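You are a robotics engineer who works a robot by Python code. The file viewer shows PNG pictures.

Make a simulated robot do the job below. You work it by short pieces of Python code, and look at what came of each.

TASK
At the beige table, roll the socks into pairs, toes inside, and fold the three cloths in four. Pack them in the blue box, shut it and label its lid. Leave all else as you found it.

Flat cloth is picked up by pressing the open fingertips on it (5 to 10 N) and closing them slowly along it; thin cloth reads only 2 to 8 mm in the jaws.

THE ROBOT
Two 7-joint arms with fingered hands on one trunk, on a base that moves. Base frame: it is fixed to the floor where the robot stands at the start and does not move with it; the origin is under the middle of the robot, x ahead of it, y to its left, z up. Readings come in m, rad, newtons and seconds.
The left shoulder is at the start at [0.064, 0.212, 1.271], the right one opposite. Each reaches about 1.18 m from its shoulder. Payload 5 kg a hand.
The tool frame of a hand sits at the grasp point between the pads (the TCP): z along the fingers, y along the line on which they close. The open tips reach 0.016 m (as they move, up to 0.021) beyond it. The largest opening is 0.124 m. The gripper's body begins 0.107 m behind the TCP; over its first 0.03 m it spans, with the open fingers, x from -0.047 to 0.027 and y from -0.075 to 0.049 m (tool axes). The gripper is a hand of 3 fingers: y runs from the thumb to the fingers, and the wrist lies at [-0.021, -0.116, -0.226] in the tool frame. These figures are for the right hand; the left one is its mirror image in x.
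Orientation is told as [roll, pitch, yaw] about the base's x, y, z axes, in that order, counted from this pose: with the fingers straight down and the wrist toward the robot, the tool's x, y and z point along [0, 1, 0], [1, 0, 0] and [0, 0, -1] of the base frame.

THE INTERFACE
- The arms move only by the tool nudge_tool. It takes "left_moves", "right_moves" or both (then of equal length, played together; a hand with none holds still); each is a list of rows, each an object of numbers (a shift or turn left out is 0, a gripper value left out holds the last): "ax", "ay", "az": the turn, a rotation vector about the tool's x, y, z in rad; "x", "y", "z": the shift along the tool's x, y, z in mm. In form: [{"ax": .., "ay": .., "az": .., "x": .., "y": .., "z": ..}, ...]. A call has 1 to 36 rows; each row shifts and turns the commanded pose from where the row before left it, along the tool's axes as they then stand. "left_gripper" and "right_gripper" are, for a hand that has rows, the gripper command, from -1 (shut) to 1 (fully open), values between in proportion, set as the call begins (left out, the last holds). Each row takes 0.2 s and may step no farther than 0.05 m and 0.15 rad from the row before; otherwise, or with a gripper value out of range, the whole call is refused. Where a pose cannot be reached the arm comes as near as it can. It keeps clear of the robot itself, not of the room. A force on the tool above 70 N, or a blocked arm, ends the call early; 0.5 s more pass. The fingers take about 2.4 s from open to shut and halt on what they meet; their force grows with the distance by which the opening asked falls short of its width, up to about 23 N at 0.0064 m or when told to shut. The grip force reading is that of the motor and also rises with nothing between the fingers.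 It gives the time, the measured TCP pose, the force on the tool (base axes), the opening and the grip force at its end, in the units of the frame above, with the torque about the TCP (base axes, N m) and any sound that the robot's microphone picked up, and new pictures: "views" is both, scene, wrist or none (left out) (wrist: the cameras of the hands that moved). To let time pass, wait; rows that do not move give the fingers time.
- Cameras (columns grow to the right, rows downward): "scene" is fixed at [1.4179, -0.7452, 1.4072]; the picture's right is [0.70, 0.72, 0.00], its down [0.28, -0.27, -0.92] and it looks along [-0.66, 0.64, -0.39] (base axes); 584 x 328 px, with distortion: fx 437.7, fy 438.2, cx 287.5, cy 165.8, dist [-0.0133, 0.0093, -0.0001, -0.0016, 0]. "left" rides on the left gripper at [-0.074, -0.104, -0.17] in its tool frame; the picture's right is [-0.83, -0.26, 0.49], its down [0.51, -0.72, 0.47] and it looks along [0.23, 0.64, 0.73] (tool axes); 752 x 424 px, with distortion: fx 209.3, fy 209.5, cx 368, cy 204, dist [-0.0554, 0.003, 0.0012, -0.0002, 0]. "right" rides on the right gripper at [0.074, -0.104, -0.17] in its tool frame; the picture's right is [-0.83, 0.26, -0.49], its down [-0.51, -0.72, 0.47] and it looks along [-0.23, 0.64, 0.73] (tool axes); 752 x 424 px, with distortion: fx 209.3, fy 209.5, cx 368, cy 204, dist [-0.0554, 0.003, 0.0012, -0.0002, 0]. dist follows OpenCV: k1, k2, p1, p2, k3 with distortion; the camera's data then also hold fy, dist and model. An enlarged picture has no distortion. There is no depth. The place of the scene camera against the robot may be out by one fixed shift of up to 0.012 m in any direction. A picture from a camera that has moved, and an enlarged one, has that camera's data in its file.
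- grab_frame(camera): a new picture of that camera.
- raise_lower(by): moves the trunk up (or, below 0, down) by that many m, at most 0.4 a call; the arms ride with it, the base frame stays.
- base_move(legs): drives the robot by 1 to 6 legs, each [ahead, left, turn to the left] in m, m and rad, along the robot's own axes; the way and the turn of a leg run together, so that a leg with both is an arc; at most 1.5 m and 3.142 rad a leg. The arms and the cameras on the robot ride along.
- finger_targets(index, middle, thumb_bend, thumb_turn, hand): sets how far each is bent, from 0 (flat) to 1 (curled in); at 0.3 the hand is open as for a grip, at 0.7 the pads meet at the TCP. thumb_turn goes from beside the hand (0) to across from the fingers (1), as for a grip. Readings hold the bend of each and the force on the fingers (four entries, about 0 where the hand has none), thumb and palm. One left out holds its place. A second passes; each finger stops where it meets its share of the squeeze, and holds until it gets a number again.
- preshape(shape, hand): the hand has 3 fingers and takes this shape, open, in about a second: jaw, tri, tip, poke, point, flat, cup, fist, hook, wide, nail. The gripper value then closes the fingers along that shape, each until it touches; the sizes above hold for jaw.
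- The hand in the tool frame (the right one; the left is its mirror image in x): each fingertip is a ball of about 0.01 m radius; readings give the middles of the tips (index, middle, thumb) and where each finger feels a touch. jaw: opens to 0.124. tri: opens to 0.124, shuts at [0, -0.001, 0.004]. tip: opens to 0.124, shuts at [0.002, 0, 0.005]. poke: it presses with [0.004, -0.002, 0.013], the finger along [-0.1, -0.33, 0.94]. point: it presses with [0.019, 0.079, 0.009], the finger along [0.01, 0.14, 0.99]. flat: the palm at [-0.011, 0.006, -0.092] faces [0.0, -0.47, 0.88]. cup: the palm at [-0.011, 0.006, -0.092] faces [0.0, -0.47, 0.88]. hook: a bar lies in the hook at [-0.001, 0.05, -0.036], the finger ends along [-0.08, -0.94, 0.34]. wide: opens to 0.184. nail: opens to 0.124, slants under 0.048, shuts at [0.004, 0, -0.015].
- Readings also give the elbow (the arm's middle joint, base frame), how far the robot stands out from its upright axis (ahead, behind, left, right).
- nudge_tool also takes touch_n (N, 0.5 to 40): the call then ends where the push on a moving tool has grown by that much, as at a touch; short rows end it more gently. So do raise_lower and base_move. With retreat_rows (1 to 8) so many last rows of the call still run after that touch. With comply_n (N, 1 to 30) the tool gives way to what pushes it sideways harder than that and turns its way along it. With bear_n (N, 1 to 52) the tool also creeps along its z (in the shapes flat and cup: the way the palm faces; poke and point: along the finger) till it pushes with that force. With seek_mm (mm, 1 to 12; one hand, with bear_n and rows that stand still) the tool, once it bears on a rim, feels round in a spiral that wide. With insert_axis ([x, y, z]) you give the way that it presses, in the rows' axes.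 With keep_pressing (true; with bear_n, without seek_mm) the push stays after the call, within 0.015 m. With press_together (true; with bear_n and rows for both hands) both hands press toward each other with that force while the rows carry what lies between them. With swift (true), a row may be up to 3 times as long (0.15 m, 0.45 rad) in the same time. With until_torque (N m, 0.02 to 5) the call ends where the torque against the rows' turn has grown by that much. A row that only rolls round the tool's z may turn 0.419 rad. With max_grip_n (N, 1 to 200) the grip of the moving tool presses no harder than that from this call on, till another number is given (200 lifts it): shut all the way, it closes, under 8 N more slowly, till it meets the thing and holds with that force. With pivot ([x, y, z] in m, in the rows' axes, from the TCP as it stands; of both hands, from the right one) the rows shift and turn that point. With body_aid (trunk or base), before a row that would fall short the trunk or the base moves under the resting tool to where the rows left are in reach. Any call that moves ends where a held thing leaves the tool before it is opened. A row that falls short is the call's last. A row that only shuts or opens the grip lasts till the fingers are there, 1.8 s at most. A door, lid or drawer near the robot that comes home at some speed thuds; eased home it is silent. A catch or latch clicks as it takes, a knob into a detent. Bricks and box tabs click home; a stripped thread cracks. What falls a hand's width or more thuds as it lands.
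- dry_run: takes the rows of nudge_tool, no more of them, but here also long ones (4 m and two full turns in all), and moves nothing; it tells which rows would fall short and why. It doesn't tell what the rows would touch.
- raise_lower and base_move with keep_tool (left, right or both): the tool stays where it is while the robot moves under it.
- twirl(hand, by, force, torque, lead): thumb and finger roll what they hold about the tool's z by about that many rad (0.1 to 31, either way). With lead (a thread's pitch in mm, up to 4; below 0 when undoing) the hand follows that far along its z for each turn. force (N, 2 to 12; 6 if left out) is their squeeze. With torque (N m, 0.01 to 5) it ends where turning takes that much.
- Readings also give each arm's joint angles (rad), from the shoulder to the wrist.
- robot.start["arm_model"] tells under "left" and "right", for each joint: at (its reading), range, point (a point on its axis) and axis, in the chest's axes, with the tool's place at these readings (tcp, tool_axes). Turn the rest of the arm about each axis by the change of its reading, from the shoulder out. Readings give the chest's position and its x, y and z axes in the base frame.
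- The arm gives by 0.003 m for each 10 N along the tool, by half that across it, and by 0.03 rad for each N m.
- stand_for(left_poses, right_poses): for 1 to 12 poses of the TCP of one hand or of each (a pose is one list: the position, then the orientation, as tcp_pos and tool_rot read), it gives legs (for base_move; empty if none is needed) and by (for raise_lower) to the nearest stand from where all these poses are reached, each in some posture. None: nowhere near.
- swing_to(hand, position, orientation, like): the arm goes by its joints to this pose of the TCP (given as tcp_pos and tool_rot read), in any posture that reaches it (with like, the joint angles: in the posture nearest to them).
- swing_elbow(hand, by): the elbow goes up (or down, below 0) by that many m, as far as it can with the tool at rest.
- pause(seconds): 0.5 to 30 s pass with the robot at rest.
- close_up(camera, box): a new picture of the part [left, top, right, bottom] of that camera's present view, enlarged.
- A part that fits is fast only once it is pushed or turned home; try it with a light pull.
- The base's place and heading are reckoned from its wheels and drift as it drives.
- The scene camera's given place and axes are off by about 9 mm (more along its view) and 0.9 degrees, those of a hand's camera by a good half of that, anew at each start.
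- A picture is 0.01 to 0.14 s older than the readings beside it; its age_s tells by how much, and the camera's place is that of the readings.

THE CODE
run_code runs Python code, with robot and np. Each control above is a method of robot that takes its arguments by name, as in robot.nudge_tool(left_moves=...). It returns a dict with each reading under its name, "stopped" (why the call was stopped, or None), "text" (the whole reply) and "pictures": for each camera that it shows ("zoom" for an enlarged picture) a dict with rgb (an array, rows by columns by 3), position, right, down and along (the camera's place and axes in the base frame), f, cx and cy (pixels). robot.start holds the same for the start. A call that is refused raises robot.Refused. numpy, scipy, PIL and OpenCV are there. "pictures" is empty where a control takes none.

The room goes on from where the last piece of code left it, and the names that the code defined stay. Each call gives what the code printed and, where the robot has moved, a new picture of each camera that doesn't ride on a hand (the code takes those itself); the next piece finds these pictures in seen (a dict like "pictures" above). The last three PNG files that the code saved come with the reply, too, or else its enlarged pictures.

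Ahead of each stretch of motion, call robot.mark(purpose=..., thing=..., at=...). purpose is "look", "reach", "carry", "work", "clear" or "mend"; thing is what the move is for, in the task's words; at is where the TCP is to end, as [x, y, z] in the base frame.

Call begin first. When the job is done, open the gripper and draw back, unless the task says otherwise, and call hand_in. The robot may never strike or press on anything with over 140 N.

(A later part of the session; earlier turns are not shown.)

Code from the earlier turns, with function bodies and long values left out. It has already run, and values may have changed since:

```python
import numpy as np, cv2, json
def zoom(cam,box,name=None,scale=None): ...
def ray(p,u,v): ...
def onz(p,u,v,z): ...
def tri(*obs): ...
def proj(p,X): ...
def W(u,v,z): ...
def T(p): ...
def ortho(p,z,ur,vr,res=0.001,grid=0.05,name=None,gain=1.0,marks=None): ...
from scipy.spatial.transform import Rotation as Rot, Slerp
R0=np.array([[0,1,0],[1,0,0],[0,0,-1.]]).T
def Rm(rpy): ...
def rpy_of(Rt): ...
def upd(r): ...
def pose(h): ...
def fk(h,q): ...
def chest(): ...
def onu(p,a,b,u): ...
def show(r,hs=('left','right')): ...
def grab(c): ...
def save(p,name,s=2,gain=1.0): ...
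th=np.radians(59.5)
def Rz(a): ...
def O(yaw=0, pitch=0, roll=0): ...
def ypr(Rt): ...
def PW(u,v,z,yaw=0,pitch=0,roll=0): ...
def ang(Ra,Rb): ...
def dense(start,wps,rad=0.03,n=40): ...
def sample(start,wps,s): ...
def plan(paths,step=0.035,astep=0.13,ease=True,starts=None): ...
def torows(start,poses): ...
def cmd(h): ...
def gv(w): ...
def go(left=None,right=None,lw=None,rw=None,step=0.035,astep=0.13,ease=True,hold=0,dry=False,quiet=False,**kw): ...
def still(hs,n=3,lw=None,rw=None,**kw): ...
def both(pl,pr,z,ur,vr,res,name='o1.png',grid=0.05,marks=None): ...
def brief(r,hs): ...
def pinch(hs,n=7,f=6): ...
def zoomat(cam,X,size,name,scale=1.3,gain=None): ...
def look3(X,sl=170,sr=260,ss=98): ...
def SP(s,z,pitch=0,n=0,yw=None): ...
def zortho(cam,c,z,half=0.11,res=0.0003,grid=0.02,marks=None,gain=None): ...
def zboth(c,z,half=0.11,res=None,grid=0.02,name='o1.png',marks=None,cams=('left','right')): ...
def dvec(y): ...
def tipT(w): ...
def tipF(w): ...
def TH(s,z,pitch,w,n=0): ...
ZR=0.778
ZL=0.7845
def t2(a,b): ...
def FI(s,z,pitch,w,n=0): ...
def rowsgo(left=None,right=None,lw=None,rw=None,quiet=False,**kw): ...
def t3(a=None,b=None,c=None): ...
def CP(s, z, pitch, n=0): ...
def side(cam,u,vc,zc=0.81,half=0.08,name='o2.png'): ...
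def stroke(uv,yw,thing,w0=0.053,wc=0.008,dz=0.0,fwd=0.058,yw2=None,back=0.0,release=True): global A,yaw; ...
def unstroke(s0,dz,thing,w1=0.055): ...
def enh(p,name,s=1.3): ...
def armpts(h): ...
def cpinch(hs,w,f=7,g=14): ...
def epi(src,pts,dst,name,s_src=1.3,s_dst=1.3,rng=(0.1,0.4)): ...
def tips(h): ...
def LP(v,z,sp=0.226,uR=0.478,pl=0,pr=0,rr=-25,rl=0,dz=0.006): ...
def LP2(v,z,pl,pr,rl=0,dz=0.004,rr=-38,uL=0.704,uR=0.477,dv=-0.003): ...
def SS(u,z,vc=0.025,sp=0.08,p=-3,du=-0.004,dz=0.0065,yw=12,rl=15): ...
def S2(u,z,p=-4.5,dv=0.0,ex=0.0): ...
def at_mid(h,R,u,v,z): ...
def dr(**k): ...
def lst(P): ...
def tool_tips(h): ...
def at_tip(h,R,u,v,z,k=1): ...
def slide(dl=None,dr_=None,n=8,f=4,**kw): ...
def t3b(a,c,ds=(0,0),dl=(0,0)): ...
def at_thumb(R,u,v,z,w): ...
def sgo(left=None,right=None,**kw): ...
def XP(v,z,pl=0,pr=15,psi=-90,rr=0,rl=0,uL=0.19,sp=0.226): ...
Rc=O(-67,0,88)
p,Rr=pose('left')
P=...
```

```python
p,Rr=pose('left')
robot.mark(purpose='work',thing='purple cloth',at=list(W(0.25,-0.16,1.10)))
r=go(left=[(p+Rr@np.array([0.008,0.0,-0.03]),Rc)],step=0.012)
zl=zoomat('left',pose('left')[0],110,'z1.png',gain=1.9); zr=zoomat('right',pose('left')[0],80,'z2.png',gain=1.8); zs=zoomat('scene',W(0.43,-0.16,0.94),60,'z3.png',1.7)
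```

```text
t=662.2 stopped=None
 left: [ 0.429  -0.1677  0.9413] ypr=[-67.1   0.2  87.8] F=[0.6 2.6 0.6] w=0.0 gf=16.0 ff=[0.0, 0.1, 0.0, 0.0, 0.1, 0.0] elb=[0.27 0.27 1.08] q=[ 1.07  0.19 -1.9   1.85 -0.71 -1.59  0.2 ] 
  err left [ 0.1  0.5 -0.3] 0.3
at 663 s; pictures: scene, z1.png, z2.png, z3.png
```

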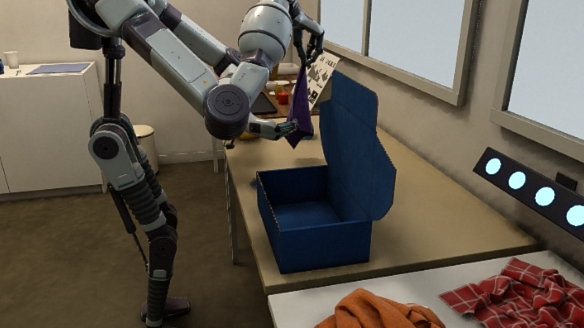

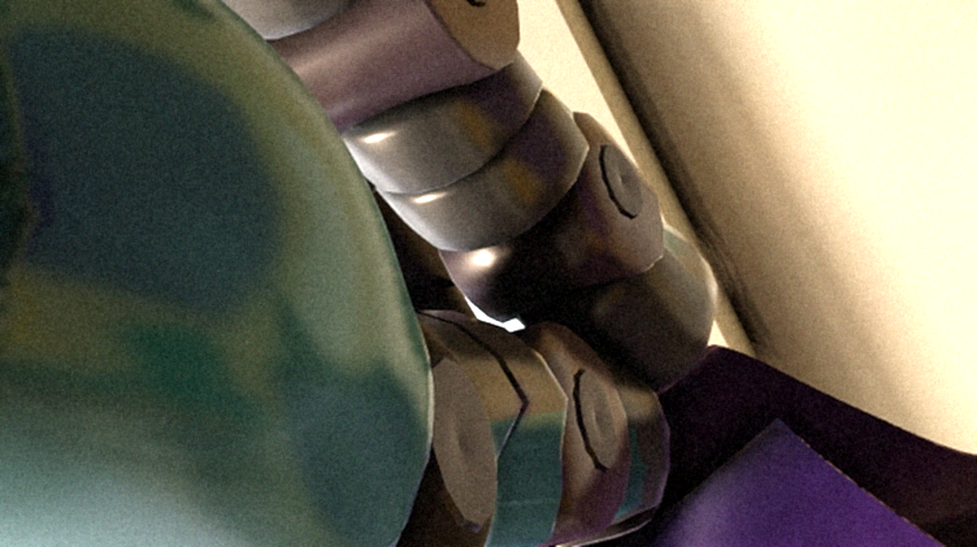

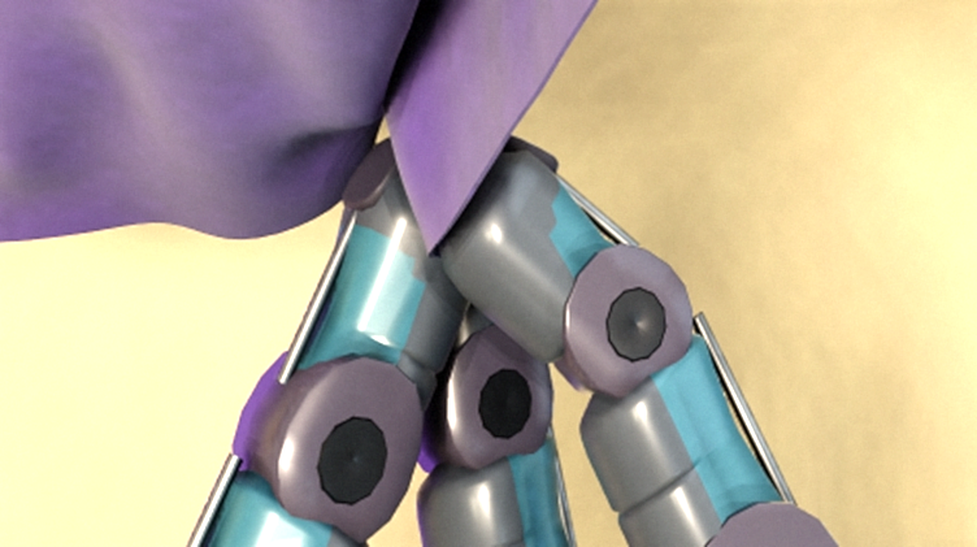

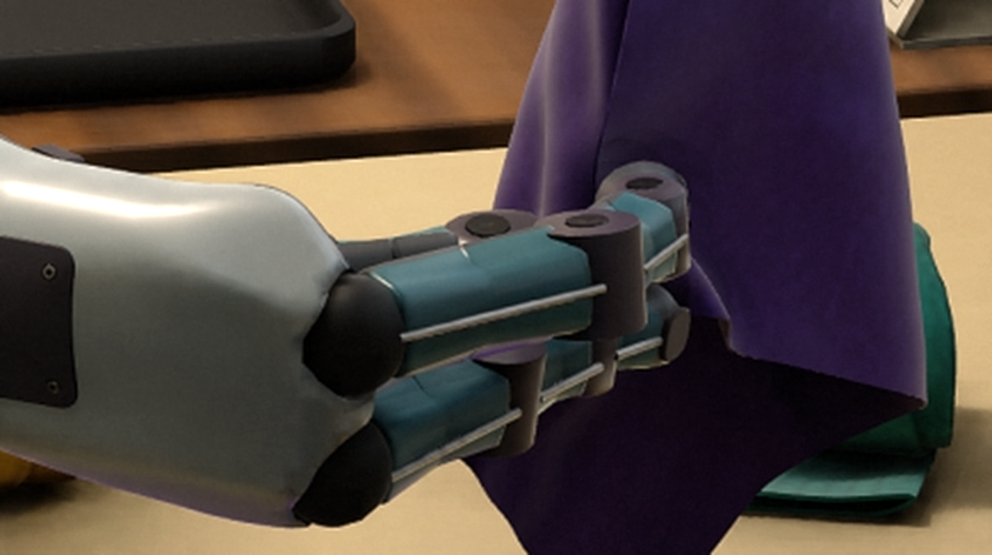

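```python
def XP(v,z,pl=0,pr=15,psi=-85,rr=-30,rl=0,uL=0.185,sp=0.228,dz=0.004): return PW(uL,v,z+dz,-90,pl,rl),PW(uL+sp,v,z,psi,pr,rr)
L0=[PW(0.34,-0.175,0.985,-75,0,60),PW(0.25,-0.17,1.04,-85,0,28)]
for rr,pr,psi in [(-30,15,-85),(-20,15,-85),(-30,25,-85),(-40,25,-80),(-30,20,-70)]:
    R0_=[PW(0.47,-0.135,1.135,-25,5,-3),PW(0.44,-0.15,1.11,-58,pr*0.7,rr*0.6)]
    P=[XP(-0.16,1.08,0,pr,psi,rr),XP(-0.16,1.04,0,pr,psi,rr),XP(0.05,0.90,0,pr,psi,rr),XP(-0.06,0.815,30,30,psi,rr)]
    print(rr,pr,psi,dr(left=L0+[p[0] for p in P],right=R0_+[p[1] for p in P]))
```

```text
-30 15 -85 27 rows: every row is in reach
-20 15 -85 27 rows: every row is in reach
-30 25 -85 27 rows: every row is in reach
-40 25 -80 27 rows: every row is in reach
-30 20 -70 27 rows: every row is in reach
at 663 s; pictures: scene
```

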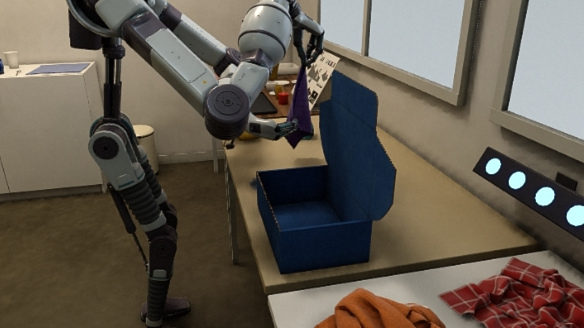

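```python
def XP(v,z,pl=0,pr=10,psi=-85,rr=-38,rl=0,uL=0.185,sp=0.226,dz=0.004): return PW(uL,v,z+dz,-90,pl,rl),PW(uL+sp,v,z,psi,pr,rr)
a,b=XP(-0.15,1.06)
L=[PW(0.34,-0.175,0.995,-75,0,60),PW(0.25,-0.165,1.05,-85,0,28),a]
R=[PW(0.47,-0.135,1.145,-25,3,-5),PW(0.44,-0.145,1.115,-58,7,-22),b]
r=sgo(left=L,right=R,step=0.025,astep=0.12)
if r: zl,zr,zs=look3(W(0.30,-0.15,0.93),480,480,170); print(armpts('right'))
```

```text
t=666.6 stopped=None
 left: [ 0.185  -0.1496  1.064 ] ypr=[-89.9  -0.2   0.3] F=[ 2.4  0.  -0.3] w=0.0 gf=15.9 ff=[0.1, 0.0, 0.0, 0.1, 0.1, 0.1] elb=[0.26 0.36 1.1 ] q=[ 1.04  0.38 -1.21  2.39  1.02 -1.42  0.19]
 right: [ 0.4104 -0.15    1.0607] ypr=[-85.   10.2 -38. ] F=[-2.7 -4.4 -1.6] w=0.0 gf=15.9 ff=[0.0, 0.1, 0.0, 0.0, 0.0, 0.0] elb=[ 0.32 -0.42  1.44] q=[ 1.9   0.52 -2.05  1.72  1.88 -1.91  2.34] 
  err left [0.  0.4 0. ] 0.3
  err right [-0.6  0.   0.7] 0.2
[[-0.104  -0.1241  1.3734]
 [-0.1037 -0.2078  1.3733]
 [ 0.019  -0.2788  1.3962]
 [ 0.3237 -0.4165  1.4361]
 [ 0.4105 -0.3113  1.3848]
 [ 0.5248 -0.0593  1.2681]
 [ 0.5002 -0.0881  1.2283]]
at 670 s; pictures: scene, z1.png, z2.png, z3.png
```

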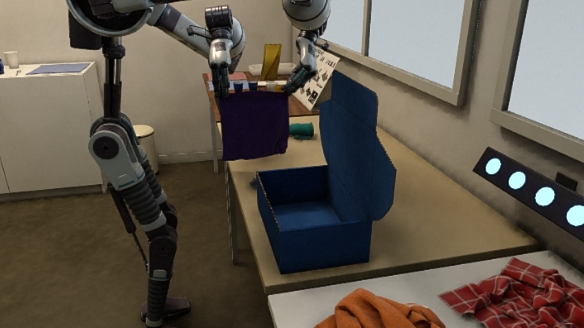

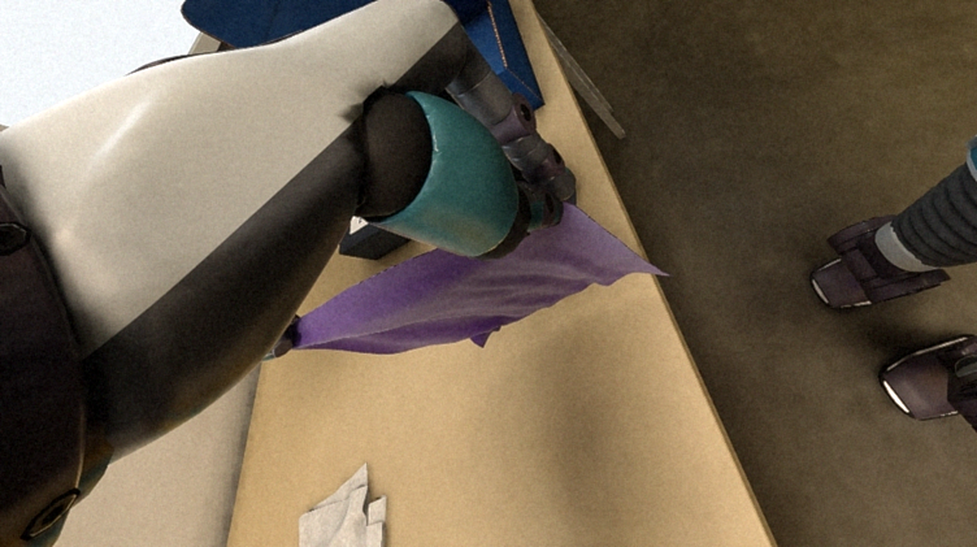

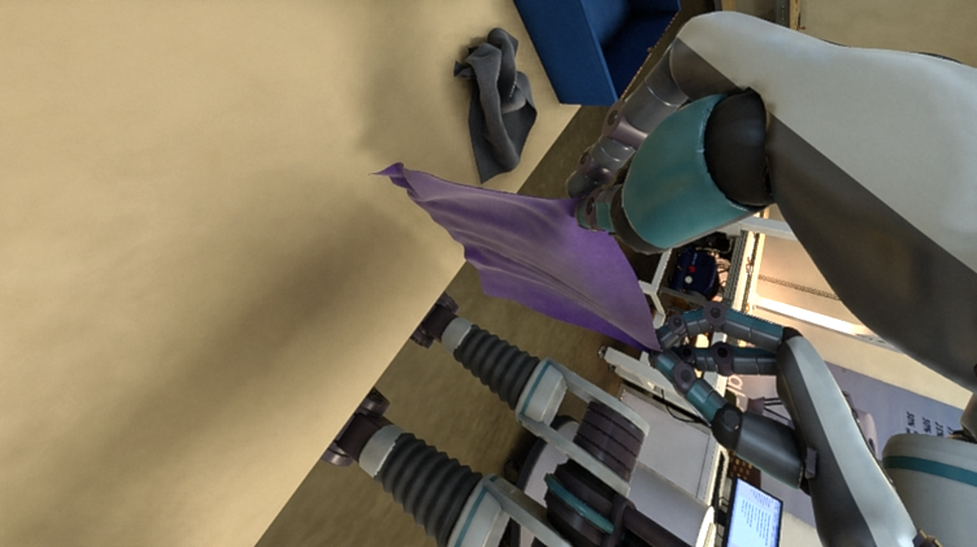

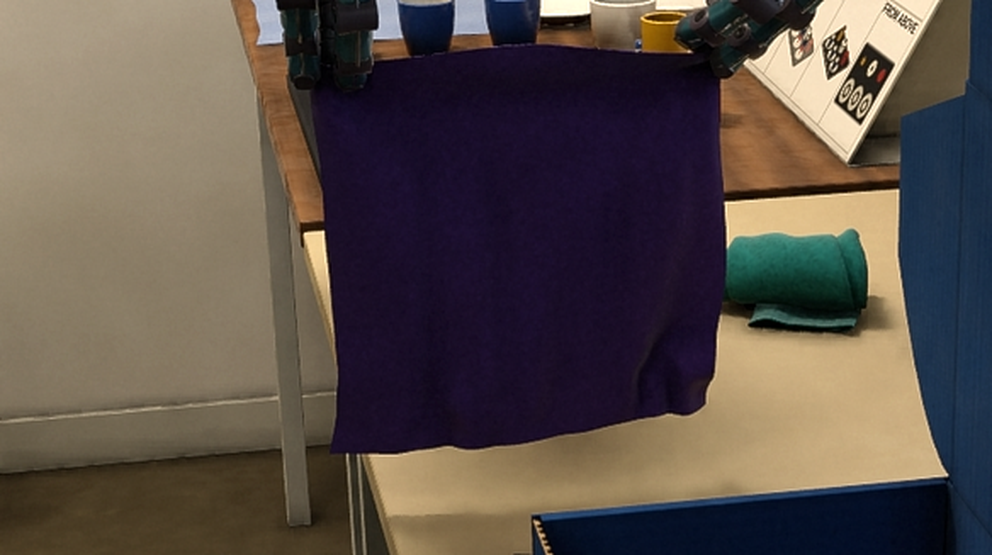

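```python
print(t3((668,276),None,(331-34,453+9)),t2((668,276),(483,290)),t2((482,348),(373,173)))
z1=zoomat('left',W(0.40,-0.15,0.83),90,'z1.png',gain=1.7); z2=zoomat('right',W(0.40,-0.15,0.84),110,'z2.png',gain=1.6); z3=zoomat('scene',W(0.39,-0.15,0.84),50,'z3.png',1.7,gain=2.2)
```

```text
(array([ 0.1792, -0.1172,  0.8121]), [0.0029, 0.0029]) (array([ 0.1823, -0.123 ,  0.814 ]), [0.006, 0.006]) (array([ 0.409 , -0.1253,  0.831 ]), [0.0042, 0.0042])
at 672 s; pictures: z1.png, z2.png, z3.png
```

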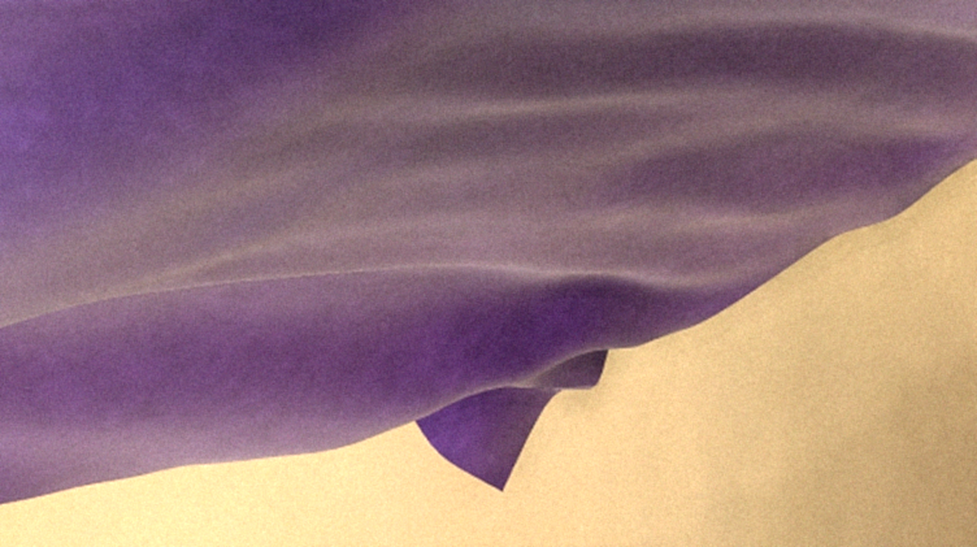

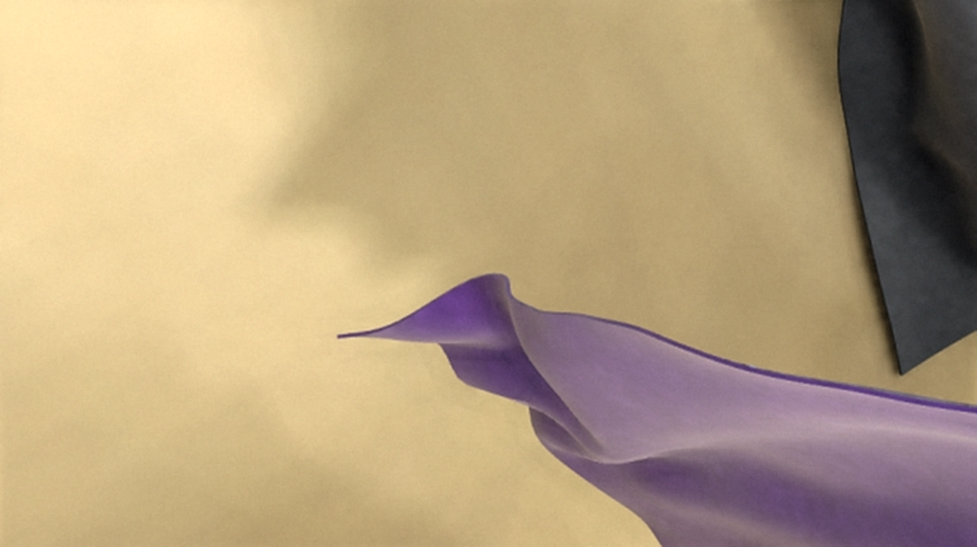

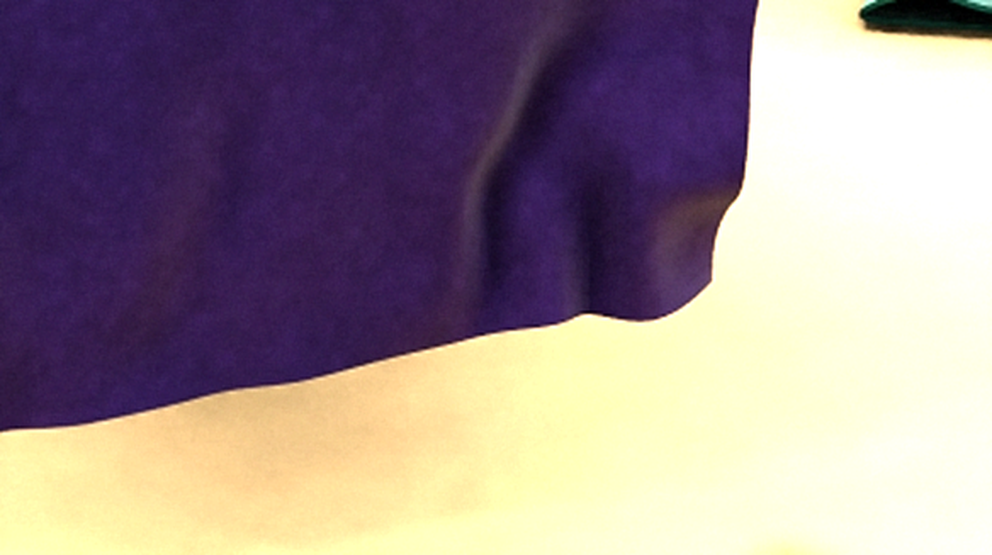

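```python
P=[XP(-0.178,1.025,sp=0.231,dz=0.012),XP(-0.155,1.003,sp=0.232,dz=0.012),XP(-0.085,0.992,sp=0.232,dz=0.012)]
r=sgo(left=[p[0] for p in P],right=[p[1] for p in P],step=0.016,astep=0.08)
if r: zl,zr,zs=look3(W(0.32,-0.11,0.80),300,300,110)
```

```text
t=674.8 stopped=None
 left: [ 0.186  -0.0848  1.0029] ypr=[-89.9  -0.1  -0.1] F=[ 6.1  0.  -0.7] w=0.0 gf=16.1 ff=[0.1, 0.1, 0.1, 0.0, 0.0, 0.0] elb=[0.2  0.45 1.09] q=[ 0.94  0.58 -1.24  2.43  0.99 -1.29  0.06]
 right: [ 0.4158 -0.0852  0.9906] ypr=[-84.8   9.5 -38.1] F=[-6.4 -4.  -1.3] w=0.0 gf=16.1 ff=[0.0, 0.1, 0.0, 0.1, 0.1, 0.0] elb=[ 0.36 -0.34  1.41] q=[ 1.83  0.35 -2.11  1.61  1.9  -1.81  2.37] 
  err left [ 1.   0.2 -1.1] 0.1
  err right [-1.2 -0.2 -1.4] 0.5
at 675 s; pictures: scene, z1.png, z2.png, z3.png
```

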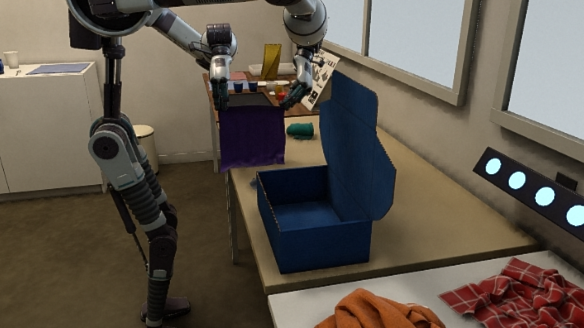

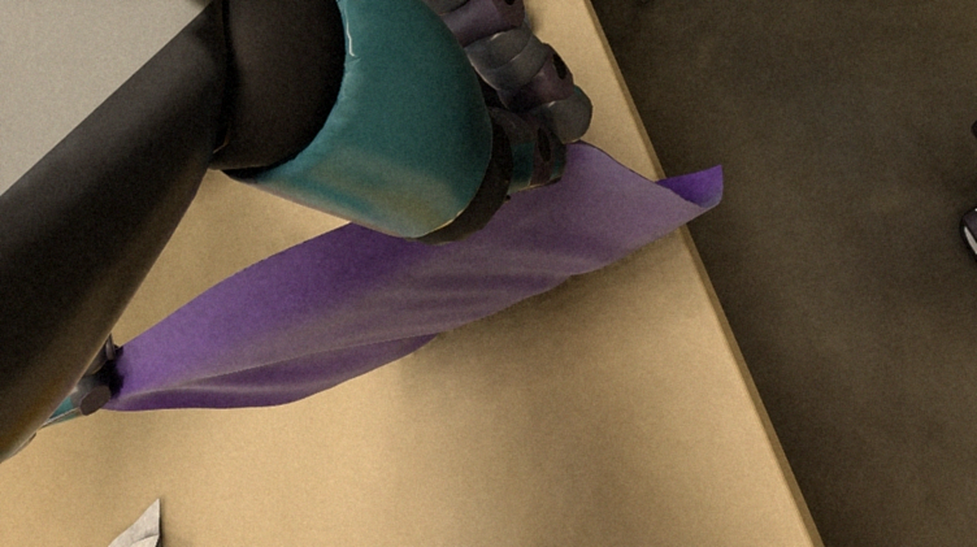

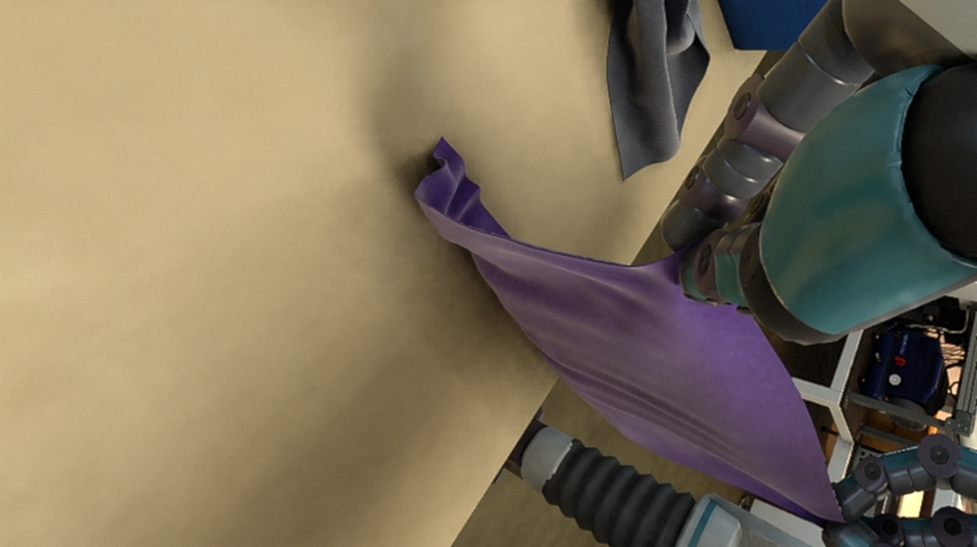

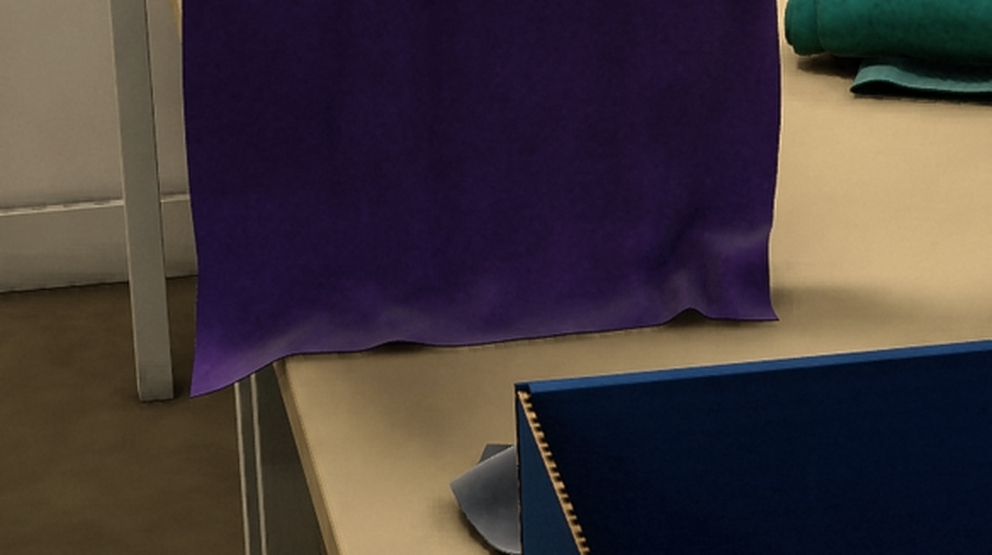

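```python
P=[XP(-0.04,0.965,sp=0.228,dz=0.009,uL=0.188),XP(0.05,0.90,sp=0.227,dz=0.006,uL=0.19)]
r=sgo(left=[p[0] for p in P],right=[p[1] for p in P],step=0.016,astep=0.08)
if r: zl,zr,zs=look3(W(0.30,-0.03,0.80),420,420,120)
```

```text
t=678.1 stopped=None
 left: [0.1901 0.0497 0.9066] ypr=[-90.   0.   0.] F=[ 5.1 -0.  -0.4] w=0.0 gf=15.4 ff=[0.0, 0.1, 0.0, 0.0, 0.0, 0.0] elb=[0.08 0.59 1.14] q=[ 0.78  0.96 -1.25  2.4   1.04 -0.99 -0.28]
 right: [0.418  0.0497 0.9008] ypr=[-85.3  10.1 -38.2] F=[-5.7 -4.4 -1.5] w=0.0 gf=16.1 ff=[0.0, 0.0, 0.0, 0.0, 0.0, 0.0] elb=[ 0.37 -0.21  1.33] q=[ 1.66  0.08 -2.09  1.32  1.92 -1.77  2.4 ] 
  err left [ 0.1 -0.3  0.6] 0.0
  err right [ 1.  -0.3  0.8] 0.3
at 678 s; pictures: scene, z1.png, z2.png, z3.png
```

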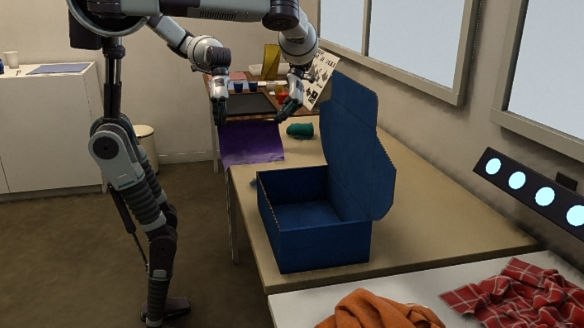

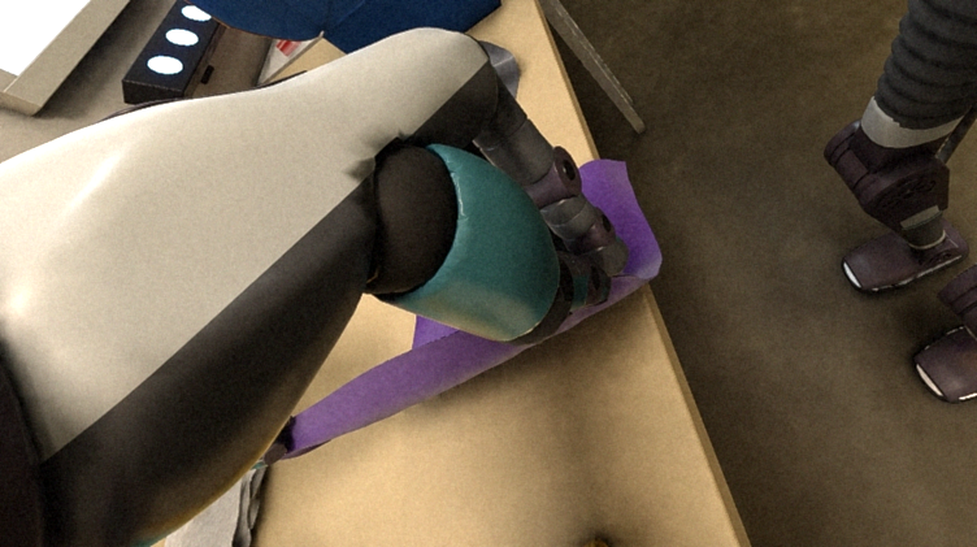

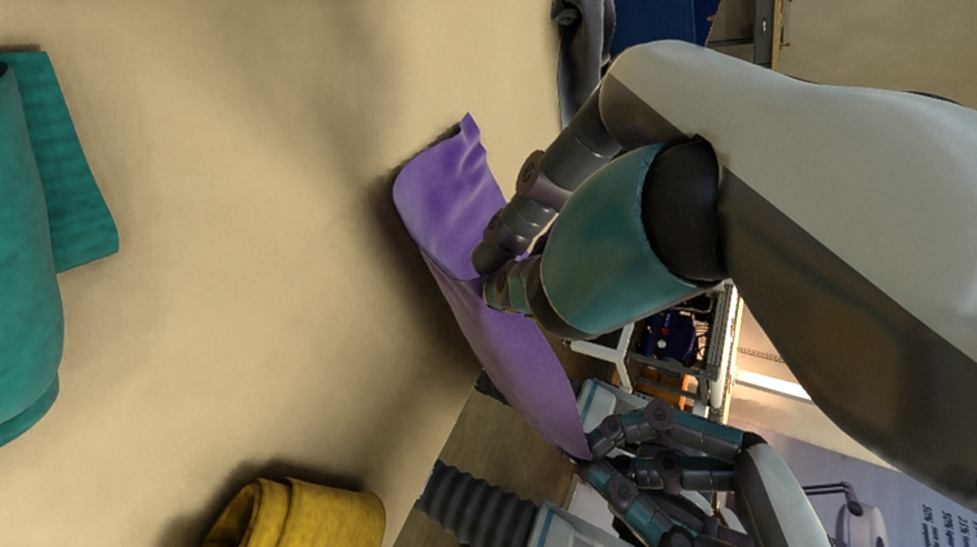

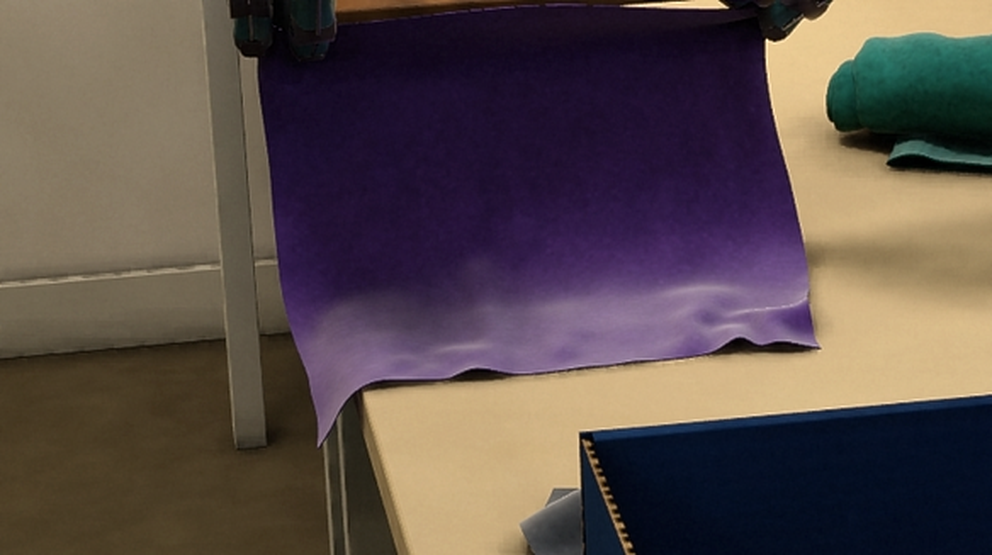

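```python
print('D',T(onz(zr,468/1.3,112/1.3,ZR+0.003)),T(onz(zl,416/1.3,315/1.3,ZL+0.003)))
print('near',T(onz(zl,583/1.3,164/1.3,ZL+0.002)),T(onz(zl,600/1.3,159/1.3,ZL+0.002)),t3((625,162),None,(319-48,447+12)))
print([T(onz(zs,(a-48)/1.7,(b+12)/1.7,ZR+0.002)).round(3) for a,b in [(370,383),(590,370),(818,348)]])
z1=zoomat('left',pose('left')[0],90,'z1.png',gain=1.7); z2=zoomat('right',pose('right')[0],90,'z2.png',gain=1.6)
```

```text
D [ 0.4119 -0.0998  0.781 ] [ 0.4206 -0.0364  0.7875]
near [ 0.2155 -0.0898  0.7865] [ 0.1988 -0.0846  0.7865] (array([ 0.1859, -0.0938,  0.7519]), [0.0006, 0.0006])
[array([ 0.21 , -0.093,  0.78 ]), array([ 0.308, -0.101,  0.78 ]), array([ 0.414, -0.1  ,  0.78 ])]
at 678 s; pictures: z1.png, z2.png
```

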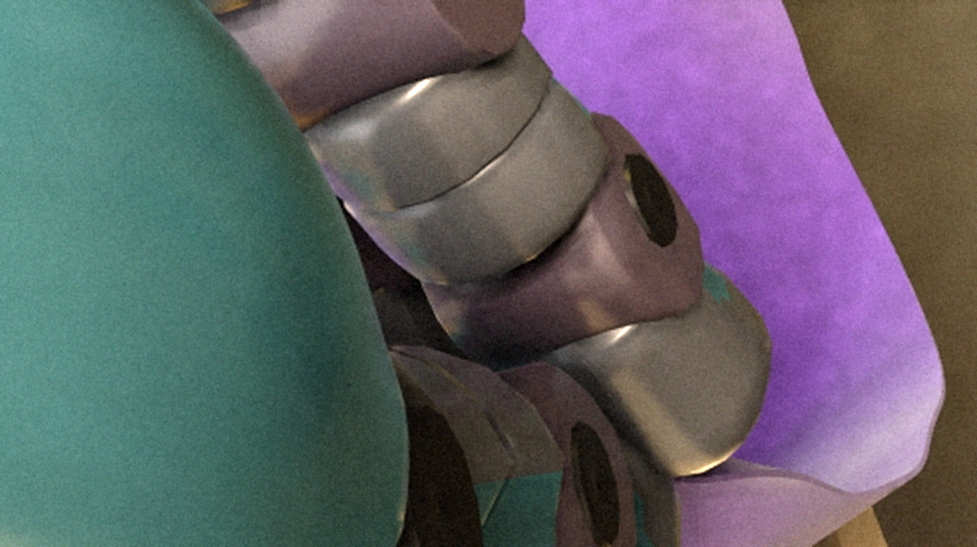

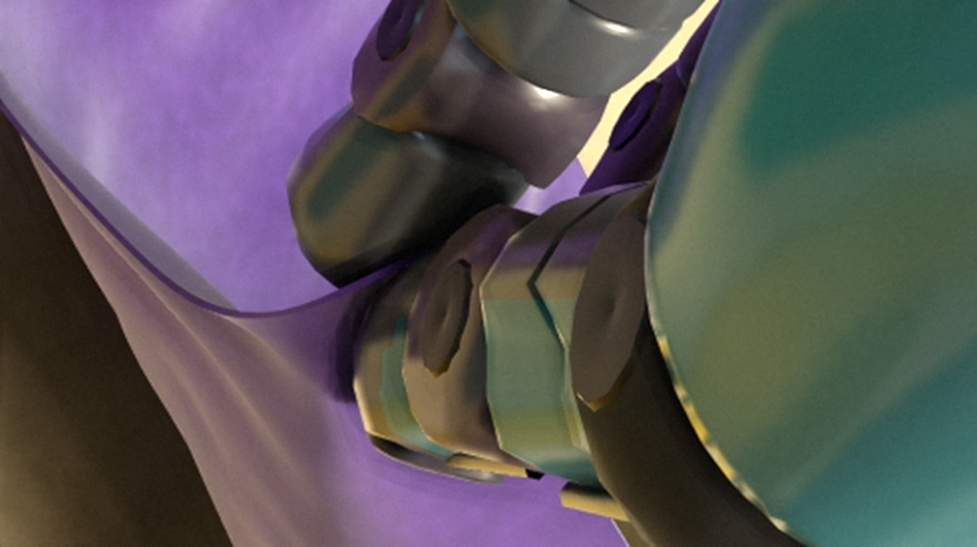

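```python
def X2(v,z,p,uL=0.176,sp=0.225,dv=-0.008,rr=-38,dz=0.002): return PW(uL,v,z+dz,-90,p,0),PW(uL+sp,v+dv,z,-87,max(p,12),rr)
P=[X2(0.005,0.897,10,uL=0.183,dv=-0.003),X2(-0.04,0.868,20,uL=0.178,dv=-0.006),X2(-0.068,0.836,28),X2(-0.079,0.812,32,dz=-0.004)]
robot.mark(purpose='work',thing='purple cloth',at=list(P[-1][1][0]))
r=sgo(left=[p[0] for p in P],right=[p[1] for p in P],step=0.016,astep=0.08)
if r: zl,zr,zs=look3(W(0.29,-0.04,0.79),420,420,120); print(tips('left'),tips('right'))
```

```text
t=681.2 stopped=None
 left: [ 0.1751 -0.0784  0.8073] ypr=[-90.3  32.3  -0.2] F=[ 4.1 -0.5 -0.2] w=0.0 gf=15.7 ff=[0.0, 0.0, 0.1, 0.0, 0.0, 0.1] elb=[0.2  0.34 1.02] q=[ 0.86  0.34 -1.52  2.06  0.74 -1.63  0.06]
 right: [ 0.4025 -0.0872  0.8111] ypr=[-86.5  32.2 -37.4] F=[-4.7 -4.3 -2.9] w=0.0 gf=15.2 ff=[0.1, 0.0, 0.0, 0.0, 0.0, 0.0] elb=[ 0.33 -0.4   1.28] q=[ 1.56  0.47 -2.08  1.5   1.79 -1.42  2.11] 
  err left [-0.9  0.6 -0.7] 0.4
  err right [ 1.5 -0.2 -0.9] 0.6
[[ 0.166  -0.0749  0.8053]
 [ 0.1907 -0.0783  0.7998]
 [ 0.1806 -0.0701  0.809 ]] [[ 0.408  -0.0849  0.8007]
 [ 0.388  -0.0922  0.8168]
 [ 0.399  -0.0825  0.8137]]
at 681 s; pictures: scene, z1.png, z2.png, z3.png
```

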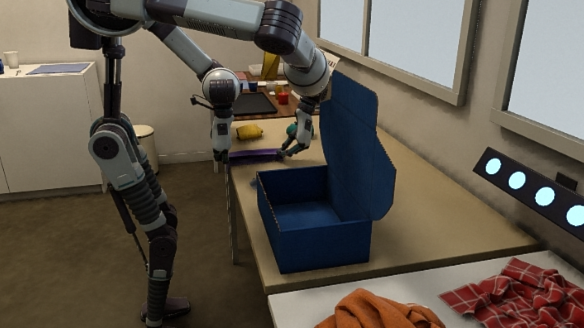

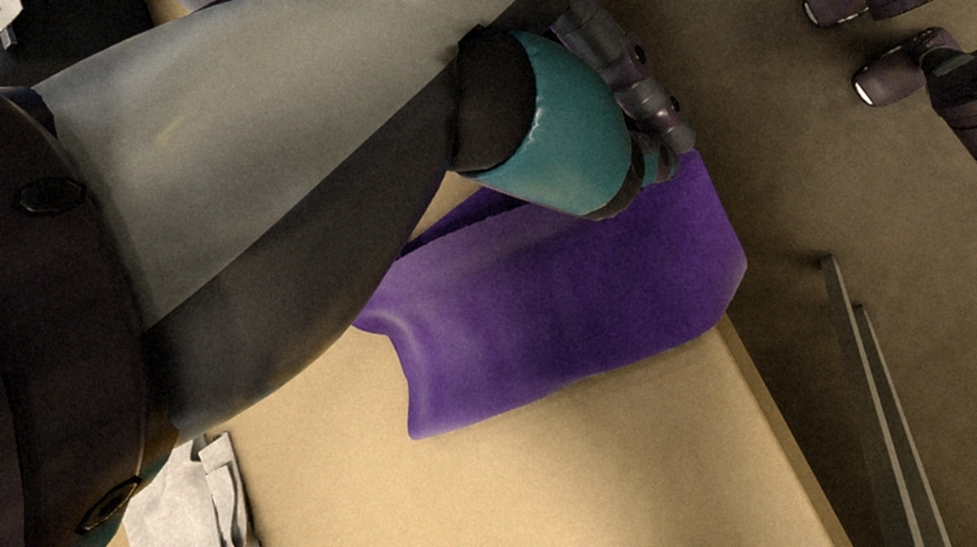

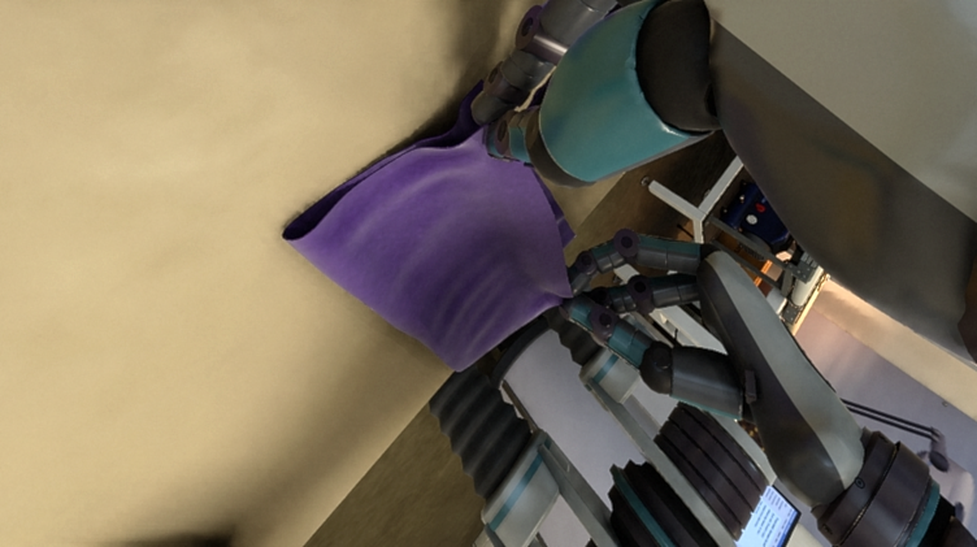

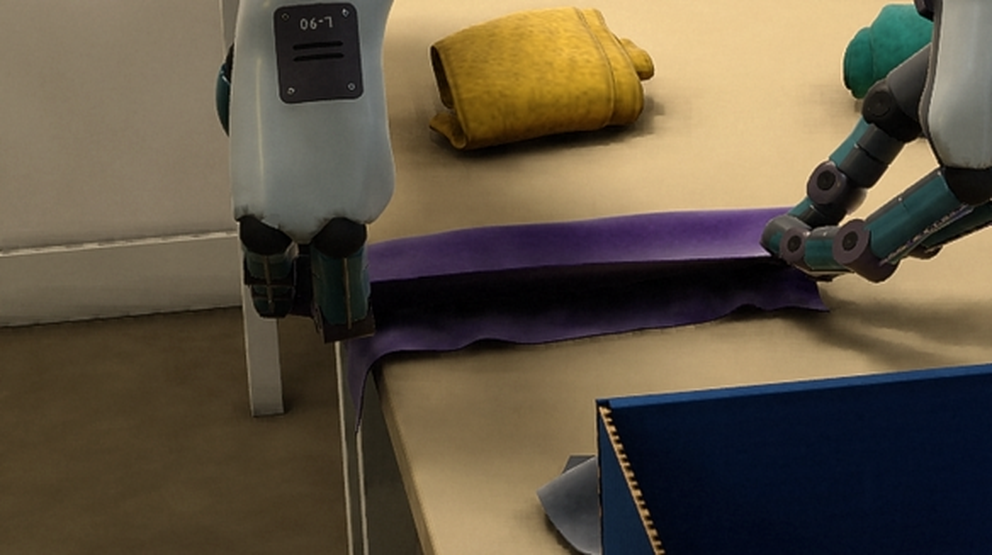

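```python
print('fold far',T(onz(zr,284/1.3,236/1.3,ZR+0.005)),T(onz(zl,411/1.3,438/1.3,ZL+0.005)),'mid',T(onz(zl,575/1.3,381/1.3,ZL+0.005)),'near',T(onz(zl,712/1.3,328/1.3,ZL+0.005)))
print('D',T(onz(zr,481/1.3,80/1.3,ZR+0.003)))
print([T(onz(zs,(a-48)/1.7,(b+12)/1.7,ZR+0.002)).round(3) for a,b in [(385,355),(600,338),(829,310)]])
print(t3((480,218),None,(570-48,263+12)), t2((747,262),(458,372)))
```

```text
fold far [0.4184 0.0195 0.783 ] [0.4334 0.0279 0.7895] mid [0.2975 0.0331 0.7895] near [0.2051 0.0341 0.7895]
D [ 0.4098 -0.094   0.781 ]
[array([ 0.209, -0.098,  0.78 ]), array([ 0.305, -0.101,  0.78 ]), array([ 0.413, -0.093,  0.78 ])]
(array([ 0.2957, -0.0756,  0.8066]), [0.0009, 0.0009]) (array([0.1778, 0.0263, 0.7681]), [0.0057, 0.0057])
at 681 s; pictures: none, as the robot has not moved
```

```python
a,b=X2(-0.085,0.812,32,dz=-0.008,dv=-0.004)
r=go(left=[a],right=[b],step=0.006,quiet=True)
robot.mark(purpose='clear',thing='purple cloth',at=list(W(0.40,-0.13,0.87)))
a,b=X2(-0.086,0.815,30,dz=-0.008,dv=-0.004)
r=go(left=[a],right=[b],lw=0.02,rw=0.02,hold=2,quiet=True)
L=[PW(0.172,-0.115,0.812,-90,22,0),PW(0.16,-0.10,0.87,-70,8,0)]
R=[PW(0.403,-0.118,0.822,-87,22,-34),PW(0.39,-0.125,0.885,-65,12,-18)]
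r=sgo(left=L,right=R,step=0.015,astep=0.1)
zboth((0.29,-0.03),0.783,half=0.15); zs=zoomat('scene',W(0.28,-0.04,0.79),110,'z3.png',1.7,gain=1.6)
```

```text
t=685.9 stopped=None
 left: [ 0.1595 -0.0993  0.8706] ypr=[-70.2   7.8   0. ] F=[0.7 0.  0.1] w=0.0207 gf=0.1 ff=[0.1, 0.0, 0.0, 0.1, 0.1, 0.1] elb=[0.13 0.42 1.01] q=[ 0.7   0.5  -1.36  2.33  0.51 -1.39  0.34]
 right: [ 0.3899 -0.1243  0.8856] ypr=[-65.2  12.  -17.9] F=[-0.5 -4.3 -1.7] w=0.0204 gf=0.1 ff=[0.0, 0.1, 0.0, 0.0, 0.0, 0.1] elb=[ 0.33 -0.41  1.37] q=[ 1.76  0.5  -2.18  1.92  1.37 -1.53  2.48] 
  err left [-0.5  0.7  0.6] 0.3
  err right [-0.1  0.7  0.6] 0.3
at 686 s; pictures: scene, o1.png, z3.png
```

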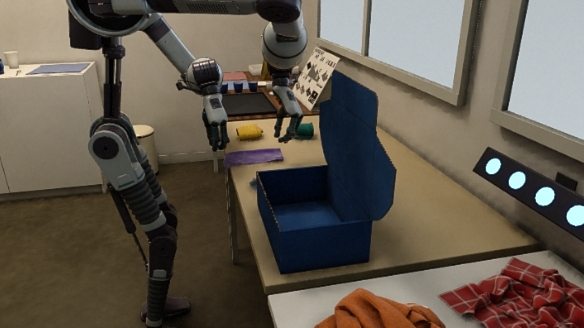

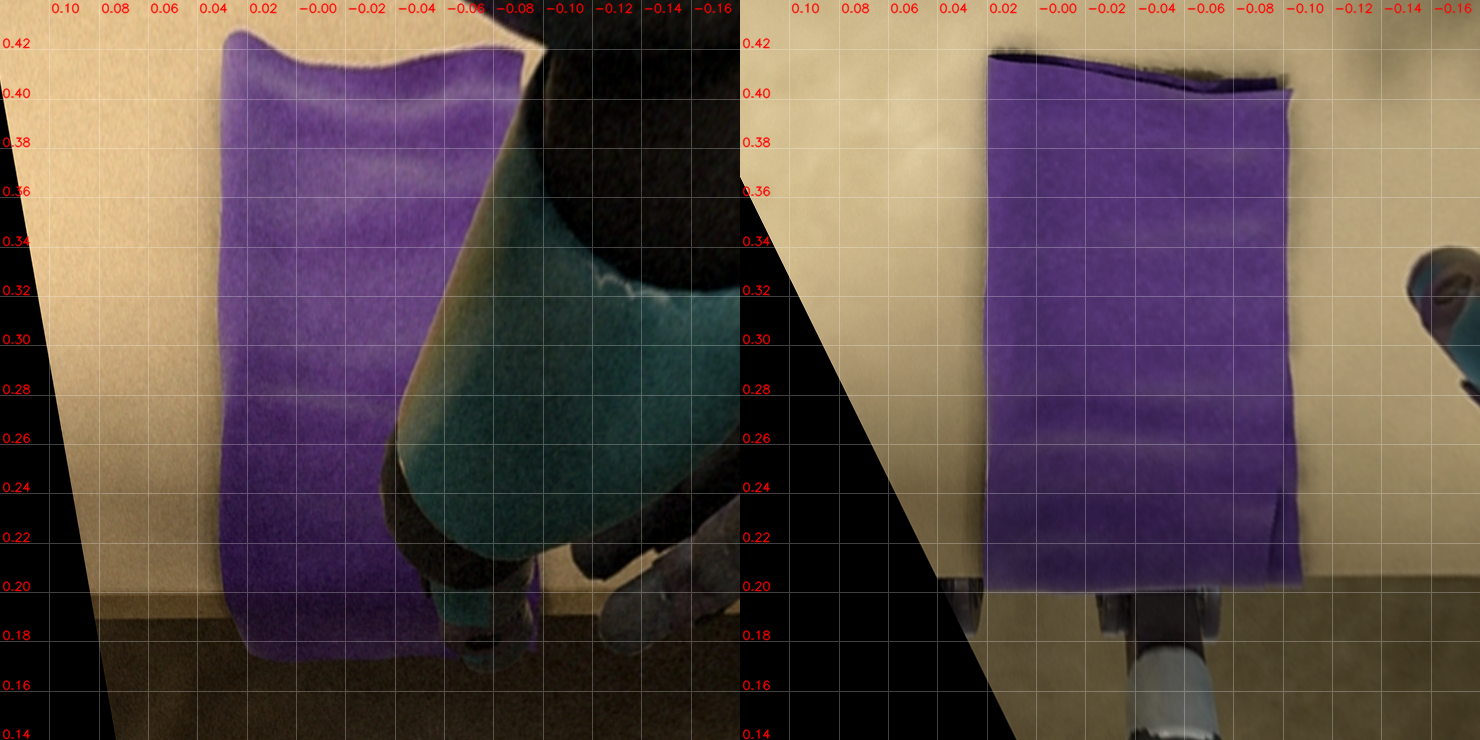

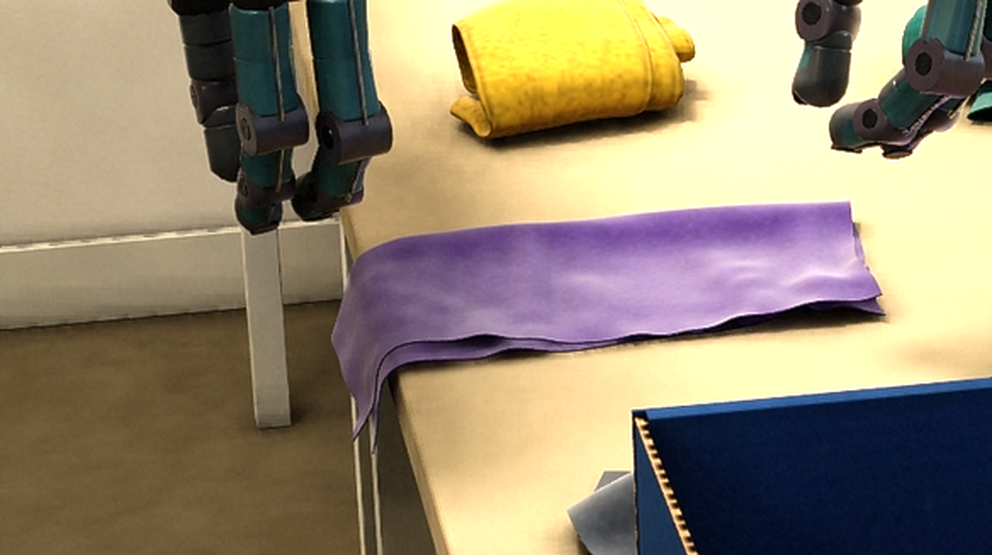

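```python
RT=Rot.from_euler('z',th).as_matrix()
def OS(p,s,tw=5,sp=22,yaw=0):  # s=+1 right, -1 left
    return RT@Rot.from_euler('z',np.radians(yaw)).as_matrix()@Rot.from_euler('y',np.radians(p)).as_matrix()@Rot.from_euler('z',np.radians(s*tw)).as_matrix()@Rot.from_euler('x',np.radians(s*sp)).as_matrix()@R0
print(np.abs(OS(-30,1,0,0)-O(0,-30,0)).max())
def TH2(u,z,w,p=-72,vl=0.008,vr=-0.078): return at_thumb(OS(p,-1),u-0.005,vl,z+0.0065,w),at_thumb(OS(p,1),u,vr,z,w)
def F2(u,z,p,vl=0.008,vr=-0.078): return (W(u-0.005,vl,z+0.0065),OS(p,-1)),(W(u,vr,z),OS(p,1))
P=[(PW(0.15,0.0,0.86,-35,-25,-10),PW(0.25,-0.13,0.88,-10,-15,5)),TH2(0.14,0.735,0.05),TH2(0.196,0.728,0.05),TH2(0.183,0.768,0.05),F2(0.195,0.825,-55),F2(0.29,0.895,-10),F2(0.40,0.81,30)]
print(dr(left=[p[0] for p in P],right=[p[1] for p in P]))
print(robot.stand_for(left_poses=[lst(p[0]) for p in P[1:]],right_poses=[lst(p[1]) for p in P[1:]])['text'])
```

```text
1.1102230246251565e-16
35 rows: left hand would fall short: row 16, 17, 18 (row 16: the arm would meet the robot's body; short by 0.004 m and 0.035 rad; another posture of the arm reaches the last pose; with body_aid the robot looks for a place from which the rows are in reach)
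legs: [[-0.075, -0.075, 0.0]]
by: 0.0
at 686 s; pictures: scene
```

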